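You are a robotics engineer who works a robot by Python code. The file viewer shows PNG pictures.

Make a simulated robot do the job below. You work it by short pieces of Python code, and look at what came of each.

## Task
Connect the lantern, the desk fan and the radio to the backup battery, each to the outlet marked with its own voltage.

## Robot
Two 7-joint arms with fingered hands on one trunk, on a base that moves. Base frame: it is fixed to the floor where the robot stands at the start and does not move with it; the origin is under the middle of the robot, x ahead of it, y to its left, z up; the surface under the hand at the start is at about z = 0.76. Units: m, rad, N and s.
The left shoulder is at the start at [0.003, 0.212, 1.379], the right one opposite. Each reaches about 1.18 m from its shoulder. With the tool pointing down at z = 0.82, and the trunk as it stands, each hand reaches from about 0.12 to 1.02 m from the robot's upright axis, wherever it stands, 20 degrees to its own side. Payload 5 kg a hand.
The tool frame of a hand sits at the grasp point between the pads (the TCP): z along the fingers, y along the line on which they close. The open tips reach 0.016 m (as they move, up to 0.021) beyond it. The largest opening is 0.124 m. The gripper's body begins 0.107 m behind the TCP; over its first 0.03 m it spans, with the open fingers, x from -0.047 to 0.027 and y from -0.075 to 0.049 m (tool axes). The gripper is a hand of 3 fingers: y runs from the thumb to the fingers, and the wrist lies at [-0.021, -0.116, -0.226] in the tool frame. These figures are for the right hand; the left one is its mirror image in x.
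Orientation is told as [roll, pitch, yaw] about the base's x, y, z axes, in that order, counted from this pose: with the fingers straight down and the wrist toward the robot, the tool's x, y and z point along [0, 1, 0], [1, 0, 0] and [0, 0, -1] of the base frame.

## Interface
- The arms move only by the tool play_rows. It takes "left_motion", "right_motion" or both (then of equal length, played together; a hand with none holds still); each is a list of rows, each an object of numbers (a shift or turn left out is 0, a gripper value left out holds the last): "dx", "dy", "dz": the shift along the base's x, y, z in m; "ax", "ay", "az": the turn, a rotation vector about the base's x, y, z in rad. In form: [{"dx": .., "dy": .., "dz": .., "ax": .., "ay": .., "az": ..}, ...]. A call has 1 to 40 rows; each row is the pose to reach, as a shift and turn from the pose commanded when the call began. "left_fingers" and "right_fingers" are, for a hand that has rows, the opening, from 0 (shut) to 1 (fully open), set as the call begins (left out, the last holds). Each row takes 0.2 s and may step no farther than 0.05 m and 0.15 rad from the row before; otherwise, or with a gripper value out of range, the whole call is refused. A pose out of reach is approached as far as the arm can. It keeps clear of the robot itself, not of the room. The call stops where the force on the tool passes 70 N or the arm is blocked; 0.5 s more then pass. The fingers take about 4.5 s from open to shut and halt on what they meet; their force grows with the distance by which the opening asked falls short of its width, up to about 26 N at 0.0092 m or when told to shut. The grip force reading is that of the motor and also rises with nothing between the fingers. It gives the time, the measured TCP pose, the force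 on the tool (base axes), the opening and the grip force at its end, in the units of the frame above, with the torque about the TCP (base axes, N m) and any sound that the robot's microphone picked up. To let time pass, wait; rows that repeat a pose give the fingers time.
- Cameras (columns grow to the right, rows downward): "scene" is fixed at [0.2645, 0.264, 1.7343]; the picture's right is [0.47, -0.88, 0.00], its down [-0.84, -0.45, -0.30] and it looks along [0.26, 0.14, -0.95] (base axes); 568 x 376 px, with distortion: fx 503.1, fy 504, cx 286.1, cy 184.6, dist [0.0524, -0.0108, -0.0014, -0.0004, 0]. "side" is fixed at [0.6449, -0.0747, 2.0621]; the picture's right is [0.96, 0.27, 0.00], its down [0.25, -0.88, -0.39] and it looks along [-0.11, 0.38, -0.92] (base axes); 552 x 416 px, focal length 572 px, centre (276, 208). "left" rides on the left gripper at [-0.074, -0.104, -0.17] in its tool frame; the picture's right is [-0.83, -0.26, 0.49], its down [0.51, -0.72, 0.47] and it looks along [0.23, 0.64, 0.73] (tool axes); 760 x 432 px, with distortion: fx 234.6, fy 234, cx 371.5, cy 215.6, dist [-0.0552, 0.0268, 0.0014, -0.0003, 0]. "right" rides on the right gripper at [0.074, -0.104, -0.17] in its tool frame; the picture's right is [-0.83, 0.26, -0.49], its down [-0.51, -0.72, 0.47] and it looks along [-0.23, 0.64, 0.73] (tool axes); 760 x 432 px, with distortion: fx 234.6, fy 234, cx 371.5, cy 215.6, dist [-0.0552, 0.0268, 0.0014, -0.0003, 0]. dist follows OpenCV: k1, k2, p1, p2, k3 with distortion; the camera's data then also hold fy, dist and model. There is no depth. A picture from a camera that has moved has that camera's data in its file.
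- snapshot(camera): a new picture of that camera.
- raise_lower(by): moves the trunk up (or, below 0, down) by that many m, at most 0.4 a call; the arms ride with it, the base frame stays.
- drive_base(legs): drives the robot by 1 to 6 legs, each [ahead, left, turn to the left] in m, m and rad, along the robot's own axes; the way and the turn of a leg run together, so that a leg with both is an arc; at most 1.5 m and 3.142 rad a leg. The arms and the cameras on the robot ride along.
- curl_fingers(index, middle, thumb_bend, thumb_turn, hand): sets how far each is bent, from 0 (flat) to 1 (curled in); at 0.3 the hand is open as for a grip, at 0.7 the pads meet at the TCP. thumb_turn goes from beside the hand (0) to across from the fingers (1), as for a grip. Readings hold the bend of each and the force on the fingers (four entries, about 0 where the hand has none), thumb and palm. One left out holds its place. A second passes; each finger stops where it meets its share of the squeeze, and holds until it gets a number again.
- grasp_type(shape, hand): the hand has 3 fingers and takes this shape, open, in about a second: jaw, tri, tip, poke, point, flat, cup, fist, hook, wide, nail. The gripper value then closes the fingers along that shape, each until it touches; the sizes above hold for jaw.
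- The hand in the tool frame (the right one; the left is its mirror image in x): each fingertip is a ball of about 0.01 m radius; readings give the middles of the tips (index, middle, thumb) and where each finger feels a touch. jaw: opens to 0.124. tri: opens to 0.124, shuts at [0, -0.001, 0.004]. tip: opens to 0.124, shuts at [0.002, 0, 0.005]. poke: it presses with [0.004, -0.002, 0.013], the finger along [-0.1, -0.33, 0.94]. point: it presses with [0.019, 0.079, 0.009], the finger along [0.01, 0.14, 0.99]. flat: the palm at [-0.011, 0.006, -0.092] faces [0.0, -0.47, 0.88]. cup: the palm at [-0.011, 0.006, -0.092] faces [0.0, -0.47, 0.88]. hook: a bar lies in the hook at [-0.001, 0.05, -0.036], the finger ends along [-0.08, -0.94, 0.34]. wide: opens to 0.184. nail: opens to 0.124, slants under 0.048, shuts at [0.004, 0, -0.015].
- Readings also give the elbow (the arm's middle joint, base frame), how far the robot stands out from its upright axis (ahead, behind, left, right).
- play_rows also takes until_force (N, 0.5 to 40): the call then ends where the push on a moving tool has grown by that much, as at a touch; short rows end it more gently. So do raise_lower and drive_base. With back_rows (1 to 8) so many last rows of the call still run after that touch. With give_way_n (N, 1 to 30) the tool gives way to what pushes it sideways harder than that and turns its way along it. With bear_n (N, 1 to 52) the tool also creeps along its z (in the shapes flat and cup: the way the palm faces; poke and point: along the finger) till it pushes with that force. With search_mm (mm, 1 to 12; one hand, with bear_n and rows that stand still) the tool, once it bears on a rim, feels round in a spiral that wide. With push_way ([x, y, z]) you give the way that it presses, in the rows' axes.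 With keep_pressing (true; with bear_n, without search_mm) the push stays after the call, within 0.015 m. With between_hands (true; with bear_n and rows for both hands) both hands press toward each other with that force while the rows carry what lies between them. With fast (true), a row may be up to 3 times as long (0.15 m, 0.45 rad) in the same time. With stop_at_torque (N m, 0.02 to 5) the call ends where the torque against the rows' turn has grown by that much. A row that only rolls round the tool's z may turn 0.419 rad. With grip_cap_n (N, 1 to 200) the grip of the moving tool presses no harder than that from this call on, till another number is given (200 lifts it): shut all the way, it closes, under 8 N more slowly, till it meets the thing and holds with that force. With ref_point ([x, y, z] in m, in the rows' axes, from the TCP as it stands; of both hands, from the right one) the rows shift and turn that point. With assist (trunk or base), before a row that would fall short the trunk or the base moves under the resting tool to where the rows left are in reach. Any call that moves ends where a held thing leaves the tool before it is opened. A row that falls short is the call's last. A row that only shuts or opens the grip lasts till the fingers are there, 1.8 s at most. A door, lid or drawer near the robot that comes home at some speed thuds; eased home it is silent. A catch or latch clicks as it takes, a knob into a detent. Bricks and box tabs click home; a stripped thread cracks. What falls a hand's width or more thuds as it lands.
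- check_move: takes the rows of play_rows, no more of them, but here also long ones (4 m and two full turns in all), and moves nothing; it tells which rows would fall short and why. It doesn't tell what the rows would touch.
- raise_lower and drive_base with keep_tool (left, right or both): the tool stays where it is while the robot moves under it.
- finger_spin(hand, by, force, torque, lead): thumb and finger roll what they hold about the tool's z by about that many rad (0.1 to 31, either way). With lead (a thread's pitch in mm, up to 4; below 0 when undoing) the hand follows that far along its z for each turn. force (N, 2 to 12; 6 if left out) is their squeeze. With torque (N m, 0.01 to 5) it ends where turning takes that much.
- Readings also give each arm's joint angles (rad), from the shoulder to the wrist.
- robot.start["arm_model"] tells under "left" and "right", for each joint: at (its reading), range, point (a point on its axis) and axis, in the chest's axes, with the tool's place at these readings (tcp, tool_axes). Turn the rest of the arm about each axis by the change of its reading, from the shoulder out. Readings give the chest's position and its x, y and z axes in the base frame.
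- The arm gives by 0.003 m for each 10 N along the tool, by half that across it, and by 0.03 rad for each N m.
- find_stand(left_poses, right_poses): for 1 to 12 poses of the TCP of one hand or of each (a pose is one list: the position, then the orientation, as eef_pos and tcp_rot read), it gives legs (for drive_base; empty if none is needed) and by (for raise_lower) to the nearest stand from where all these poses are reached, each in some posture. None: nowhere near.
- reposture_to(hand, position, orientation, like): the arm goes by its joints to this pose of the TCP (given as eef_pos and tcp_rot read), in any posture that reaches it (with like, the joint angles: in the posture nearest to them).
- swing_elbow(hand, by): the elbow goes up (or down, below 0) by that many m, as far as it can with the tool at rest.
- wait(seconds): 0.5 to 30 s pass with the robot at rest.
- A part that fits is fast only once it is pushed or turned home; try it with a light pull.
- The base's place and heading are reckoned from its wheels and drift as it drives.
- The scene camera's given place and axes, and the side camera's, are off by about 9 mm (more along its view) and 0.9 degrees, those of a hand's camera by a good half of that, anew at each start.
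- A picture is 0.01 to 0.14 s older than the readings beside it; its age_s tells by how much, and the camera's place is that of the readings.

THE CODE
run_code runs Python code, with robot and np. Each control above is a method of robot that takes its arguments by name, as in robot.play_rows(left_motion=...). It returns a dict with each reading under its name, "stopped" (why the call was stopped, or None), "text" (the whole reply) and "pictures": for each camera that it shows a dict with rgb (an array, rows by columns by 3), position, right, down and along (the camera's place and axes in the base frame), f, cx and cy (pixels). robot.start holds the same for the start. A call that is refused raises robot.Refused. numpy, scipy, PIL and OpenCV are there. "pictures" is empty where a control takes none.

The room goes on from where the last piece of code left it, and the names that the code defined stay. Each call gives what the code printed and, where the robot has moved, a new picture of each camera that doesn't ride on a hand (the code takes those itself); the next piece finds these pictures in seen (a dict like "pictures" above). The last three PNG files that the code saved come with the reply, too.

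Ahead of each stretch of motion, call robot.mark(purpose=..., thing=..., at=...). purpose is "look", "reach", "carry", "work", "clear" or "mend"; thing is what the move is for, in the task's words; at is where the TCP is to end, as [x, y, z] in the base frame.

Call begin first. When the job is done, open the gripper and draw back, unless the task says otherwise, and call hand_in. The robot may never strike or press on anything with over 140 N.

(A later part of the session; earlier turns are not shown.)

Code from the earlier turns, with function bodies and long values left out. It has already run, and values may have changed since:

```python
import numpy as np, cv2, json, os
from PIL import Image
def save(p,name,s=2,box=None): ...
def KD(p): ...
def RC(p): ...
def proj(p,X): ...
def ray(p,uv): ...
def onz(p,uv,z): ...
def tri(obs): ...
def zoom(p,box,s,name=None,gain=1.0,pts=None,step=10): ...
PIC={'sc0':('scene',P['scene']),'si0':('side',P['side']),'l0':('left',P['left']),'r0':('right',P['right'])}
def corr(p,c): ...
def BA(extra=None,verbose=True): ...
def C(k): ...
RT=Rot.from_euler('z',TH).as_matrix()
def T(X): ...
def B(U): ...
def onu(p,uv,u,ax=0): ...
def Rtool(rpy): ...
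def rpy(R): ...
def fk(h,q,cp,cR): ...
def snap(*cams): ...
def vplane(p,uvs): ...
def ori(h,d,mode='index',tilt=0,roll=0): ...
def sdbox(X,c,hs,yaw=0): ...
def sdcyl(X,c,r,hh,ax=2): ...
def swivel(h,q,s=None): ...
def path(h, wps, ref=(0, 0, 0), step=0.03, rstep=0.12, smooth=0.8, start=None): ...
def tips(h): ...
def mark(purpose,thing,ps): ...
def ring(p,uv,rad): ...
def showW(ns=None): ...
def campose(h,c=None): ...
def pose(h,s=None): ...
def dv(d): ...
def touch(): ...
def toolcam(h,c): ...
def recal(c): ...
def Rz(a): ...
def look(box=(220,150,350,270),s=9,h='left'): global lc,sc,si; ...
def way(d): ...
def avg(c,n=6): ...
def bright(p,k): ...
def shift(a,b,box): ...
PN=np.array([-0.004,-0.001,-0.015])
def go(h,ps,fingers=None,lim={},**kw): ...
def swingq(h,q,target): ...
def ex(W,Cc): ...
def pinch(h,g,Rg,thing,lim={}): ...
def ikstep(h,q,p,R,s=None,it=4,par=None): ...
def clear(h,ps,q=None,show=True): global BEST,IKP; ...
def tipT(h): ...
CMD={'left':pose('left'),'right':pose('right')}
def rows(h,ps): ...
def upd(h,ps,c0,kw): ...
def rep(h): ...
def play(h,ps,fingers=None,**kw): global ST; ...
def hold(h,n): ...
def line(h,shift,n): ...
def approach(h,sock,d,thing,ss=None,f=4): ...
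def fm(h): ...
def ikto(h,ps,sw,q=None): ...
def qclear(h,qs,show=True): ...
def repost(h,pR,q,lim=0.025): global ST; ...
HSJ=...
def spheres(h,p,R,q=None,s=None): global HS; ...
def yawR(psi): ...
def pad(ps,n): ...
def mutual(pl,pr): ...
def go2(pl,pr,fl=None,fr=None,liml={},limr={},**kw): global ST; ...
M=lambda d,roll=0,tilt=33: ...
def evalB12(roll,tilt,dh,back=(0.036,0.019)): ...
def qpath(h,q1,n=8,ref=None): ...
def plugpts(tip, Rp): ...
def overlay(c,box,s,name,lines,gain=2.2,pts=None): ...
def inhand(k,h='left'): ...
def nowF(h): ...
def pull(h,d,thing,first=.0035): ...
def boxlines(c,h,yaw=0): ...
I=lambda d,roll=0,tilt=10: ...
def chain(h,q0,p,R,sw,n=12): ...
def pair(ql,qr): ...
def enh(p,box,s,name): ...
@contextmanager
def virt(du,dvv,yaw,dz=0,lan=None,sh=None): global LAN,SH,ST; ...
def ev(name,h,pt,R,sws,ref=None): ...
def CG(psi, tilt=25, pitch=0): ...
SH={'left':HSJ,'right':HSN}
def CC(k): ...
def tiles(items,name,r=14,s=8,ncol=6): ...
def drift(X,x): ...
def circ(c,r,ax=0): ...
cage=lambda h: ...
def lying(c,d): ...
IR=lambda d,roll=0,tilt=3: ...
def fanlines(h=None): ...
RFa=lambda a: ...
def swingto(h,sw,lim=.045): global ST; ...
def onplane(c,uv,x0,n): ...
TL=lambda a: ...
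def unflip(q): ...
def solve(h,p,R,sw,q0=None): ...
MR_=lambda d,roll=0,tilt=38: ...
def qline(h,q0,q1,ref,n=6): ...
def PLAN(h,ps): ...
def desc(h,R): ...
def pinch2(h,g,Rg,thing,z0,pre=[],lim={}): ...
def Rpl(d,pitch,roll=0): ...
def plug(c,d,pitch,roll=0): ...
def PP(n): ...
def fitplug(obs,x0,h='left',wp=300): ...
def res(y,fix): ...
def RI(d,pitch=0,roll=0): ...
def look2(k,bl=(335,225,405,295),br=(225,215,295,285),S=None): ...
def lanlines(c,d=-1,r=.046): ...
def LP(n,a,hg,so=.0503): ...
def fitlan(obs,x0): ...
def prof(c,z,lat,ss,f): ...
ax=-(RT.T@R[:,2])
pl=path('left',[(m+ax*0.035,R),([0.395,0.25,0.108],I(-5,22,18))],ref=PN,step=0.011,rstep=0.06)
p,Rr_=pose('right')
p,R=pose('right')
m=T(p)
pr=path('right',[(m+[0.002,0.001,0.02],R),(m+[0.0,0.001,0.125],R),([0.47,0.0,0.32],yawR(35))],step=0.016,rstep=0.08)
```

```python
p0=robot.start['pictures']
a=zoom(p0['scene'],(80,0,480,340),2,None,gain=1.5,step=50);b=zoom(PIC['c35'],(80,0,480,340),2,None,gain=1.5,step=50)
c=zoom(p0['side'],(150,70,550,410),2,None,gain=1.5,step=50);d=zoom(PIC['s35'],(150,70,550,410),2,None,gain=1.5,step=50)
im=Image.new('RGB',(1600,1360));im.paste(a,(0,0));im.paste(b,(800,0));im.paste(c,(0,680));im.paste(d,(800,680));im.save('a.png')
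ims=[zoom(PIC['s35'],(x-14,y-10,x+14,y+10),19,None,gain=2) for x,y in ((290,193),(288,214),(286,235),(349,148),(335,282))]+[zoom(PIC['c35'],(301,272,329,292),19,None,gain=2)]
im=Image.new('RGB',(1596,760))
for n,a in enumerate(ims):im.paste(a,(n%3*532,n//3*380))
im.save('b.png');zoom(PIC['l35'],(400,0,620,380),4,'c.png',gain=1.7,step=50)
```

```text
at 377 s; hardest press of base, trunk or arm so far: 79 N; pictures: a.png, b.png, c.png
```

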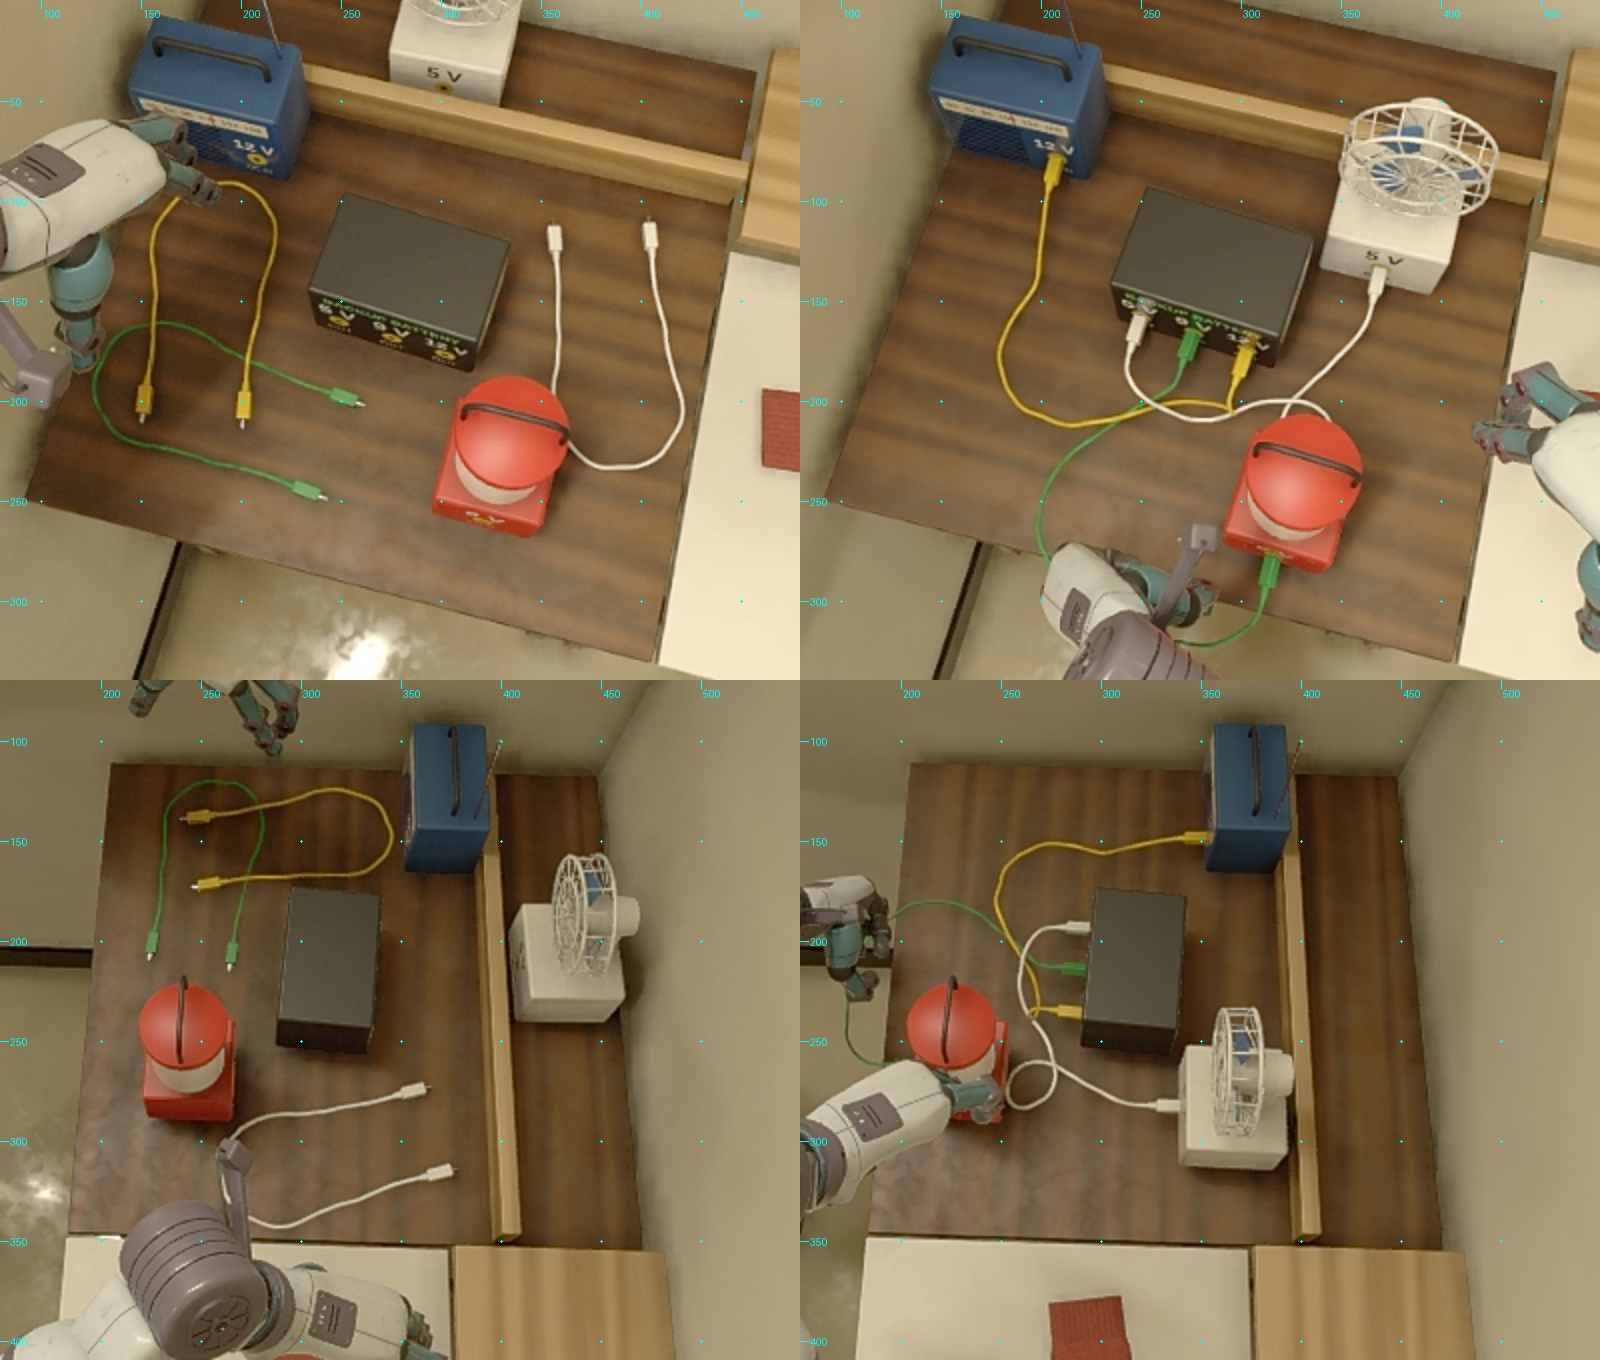

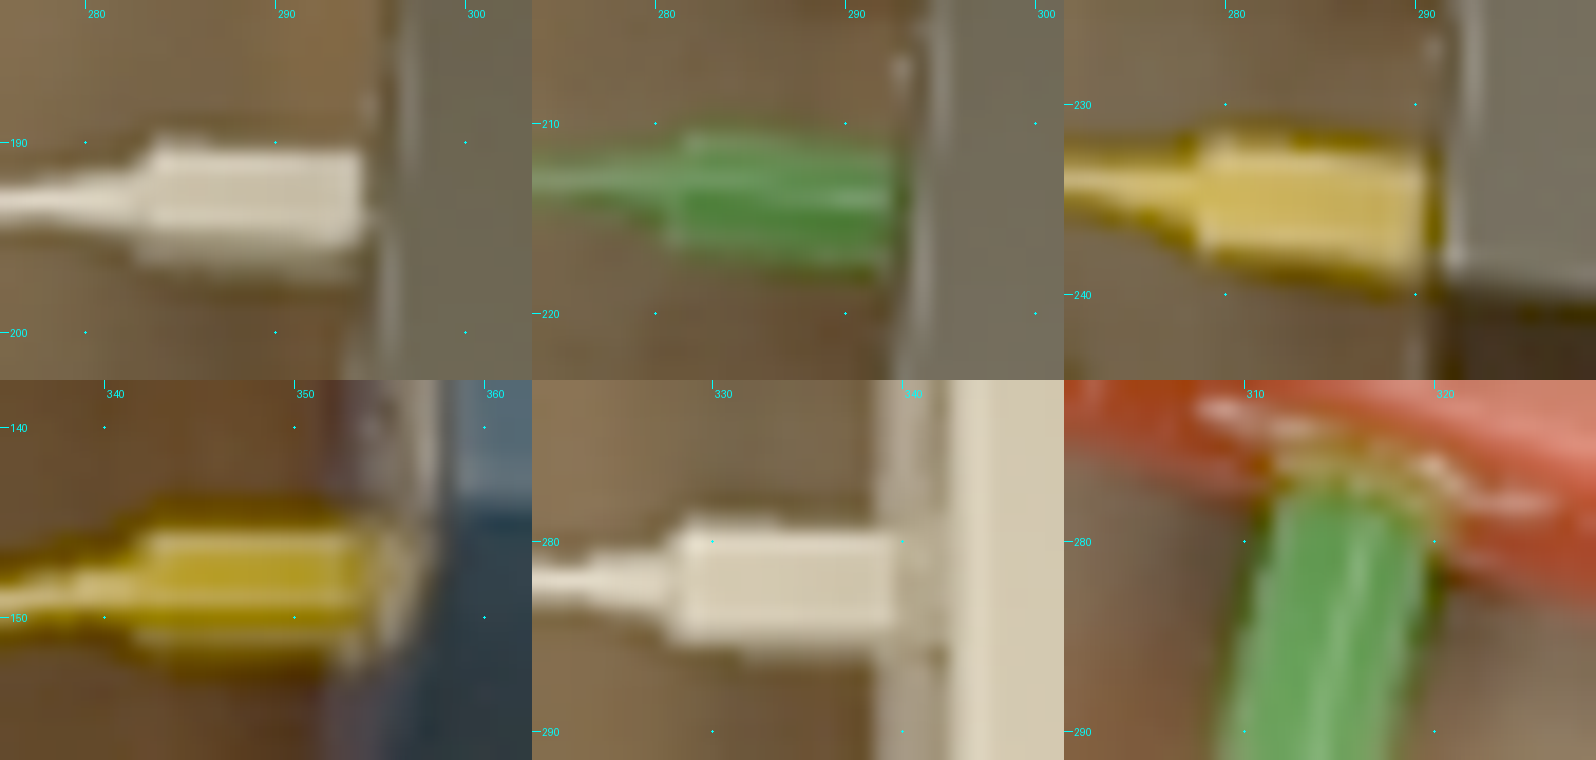

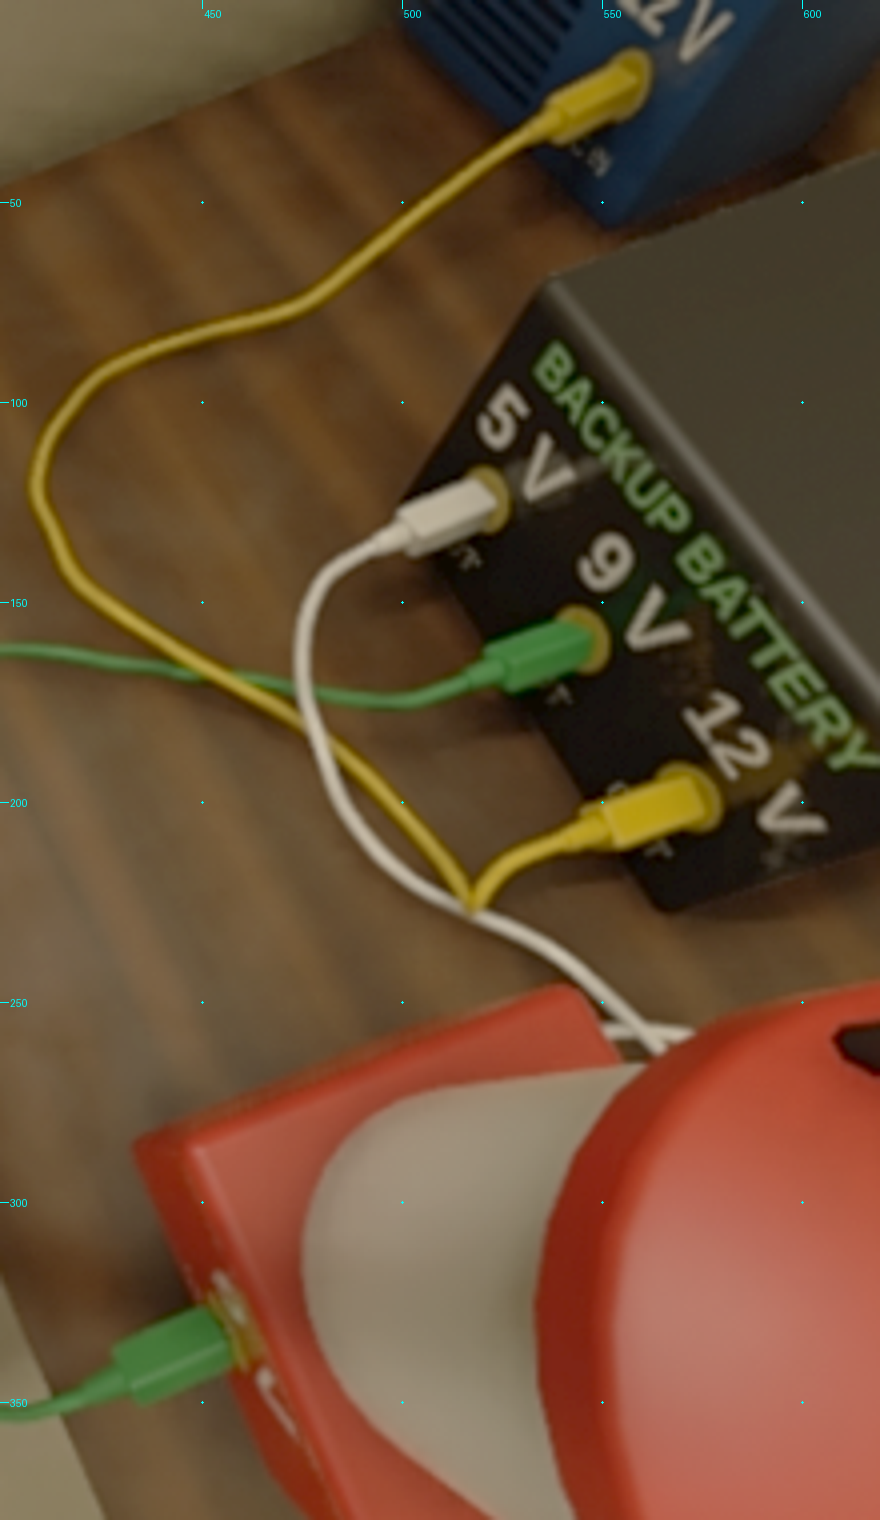

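```python
robot.mark(purpose='clear',thing='lantern',at=[float(x) for x in pose('left')[0]+RT@[-.11,0,0]])
ST=robot.drive_base(legs=[[-0.11,-0.012,0]]);print(ST['stopped'])
ST=robot.grasp_type(shape='jaw',hand='left');rep('left');rep('right');touch()
PIC['s36']=avg('side',12);PIC['l36']=avg('left',8)
zoom(PIC['s36'],(130,80,410,330),4,'a.png',gain=1.7,step=50);zoom(PIC['l36'],(380,0,760,380),3,'b.png',gain=1.6,step=50)
```

```text
None
left t 379.5 stop  | mid [0.2908 0.2399 0.0938] F [ 0.5  0.7 -0.7] open 0.1151 [0.1, 0.0, 0.1, 0.0, 0.0, 0.1]
  q [-0.29, 0.426, -0.122, 2.464, -0.012, -1.815, 2.042] sw 30 [-0.1807  0.4181  0.1988]
   ['hardest press of base, trunk or arm so far: 79 N']
right t 379.5 stop  | mid [ 0.3559 -0.0029  0.3177] F [0.3 0.2 0.5] open 0.1222 [0.0, 0.1, 0.0, 0.0, 0.0, 0.1]
  q [1.054, 0.646, -1.107, 2.424, 0.763, -1.532, 0.81] sw 63 [ 0.2207 -0.4972  0.387 ]
   ['hardest press of base, trunk or arm so far: 79 N']
[]
at 380 s; hardest press of base, trunk or arm so far: 79 N; pictures: scene, side, a.png, b.png
```

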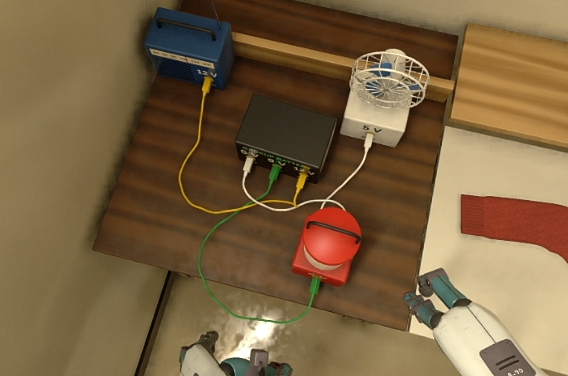

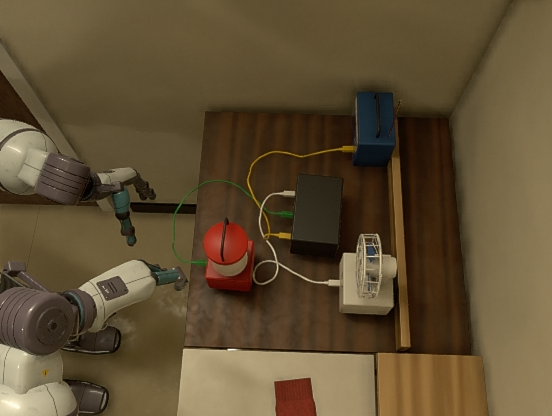

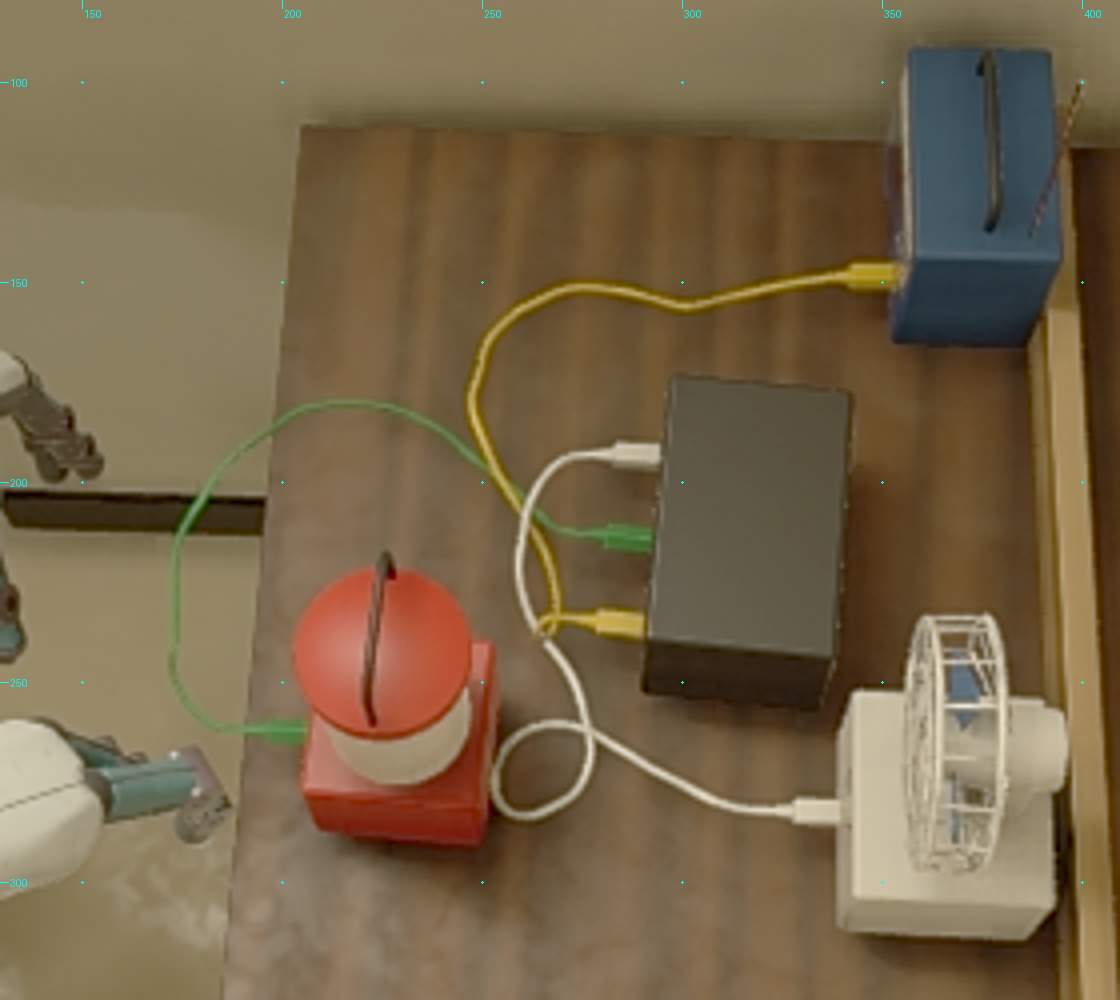

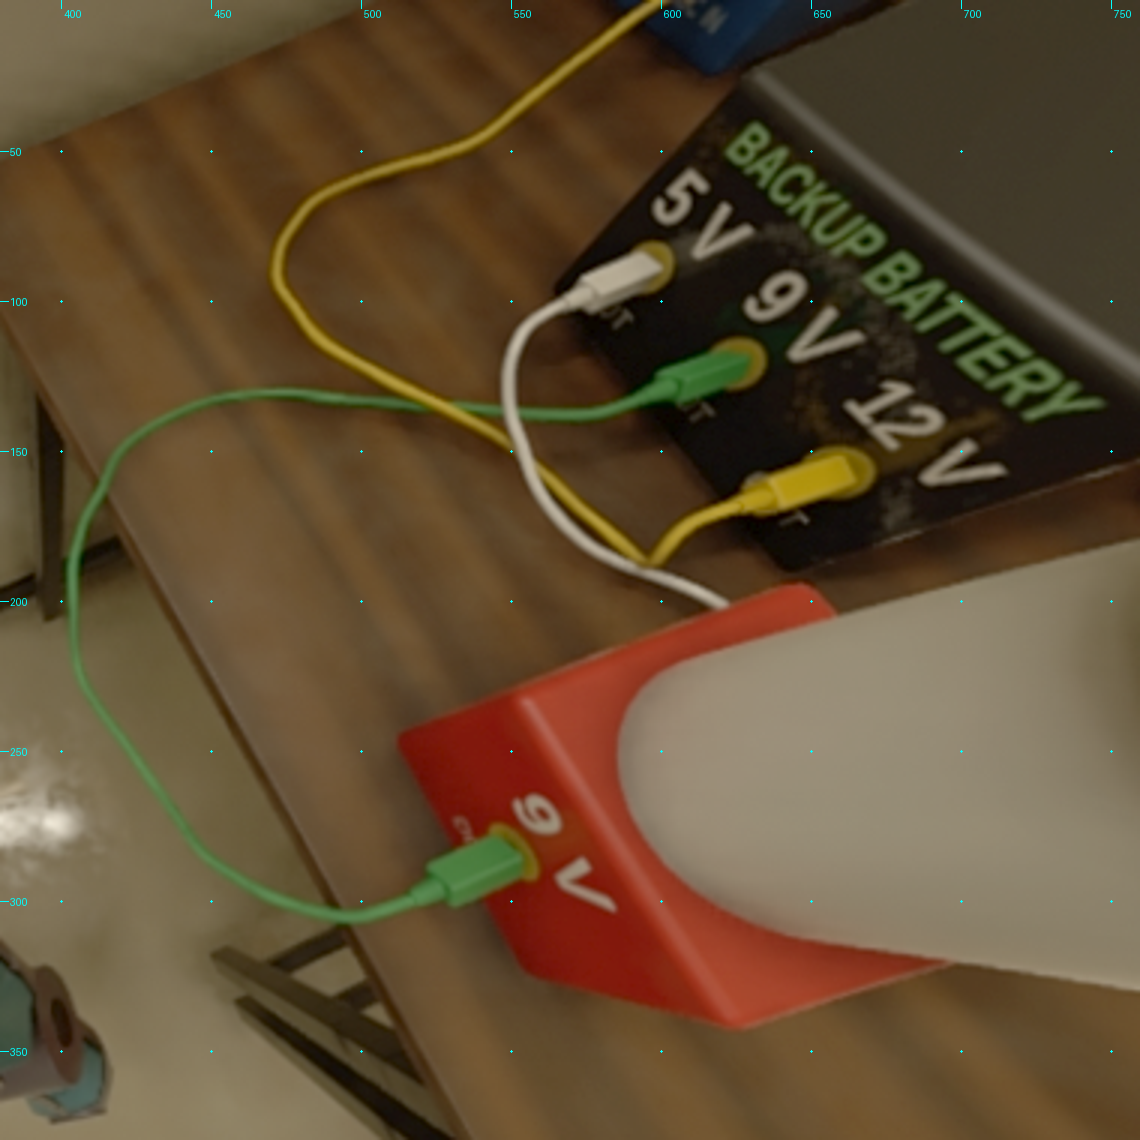

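Request:
hand_in()

```text
Handed in.
```

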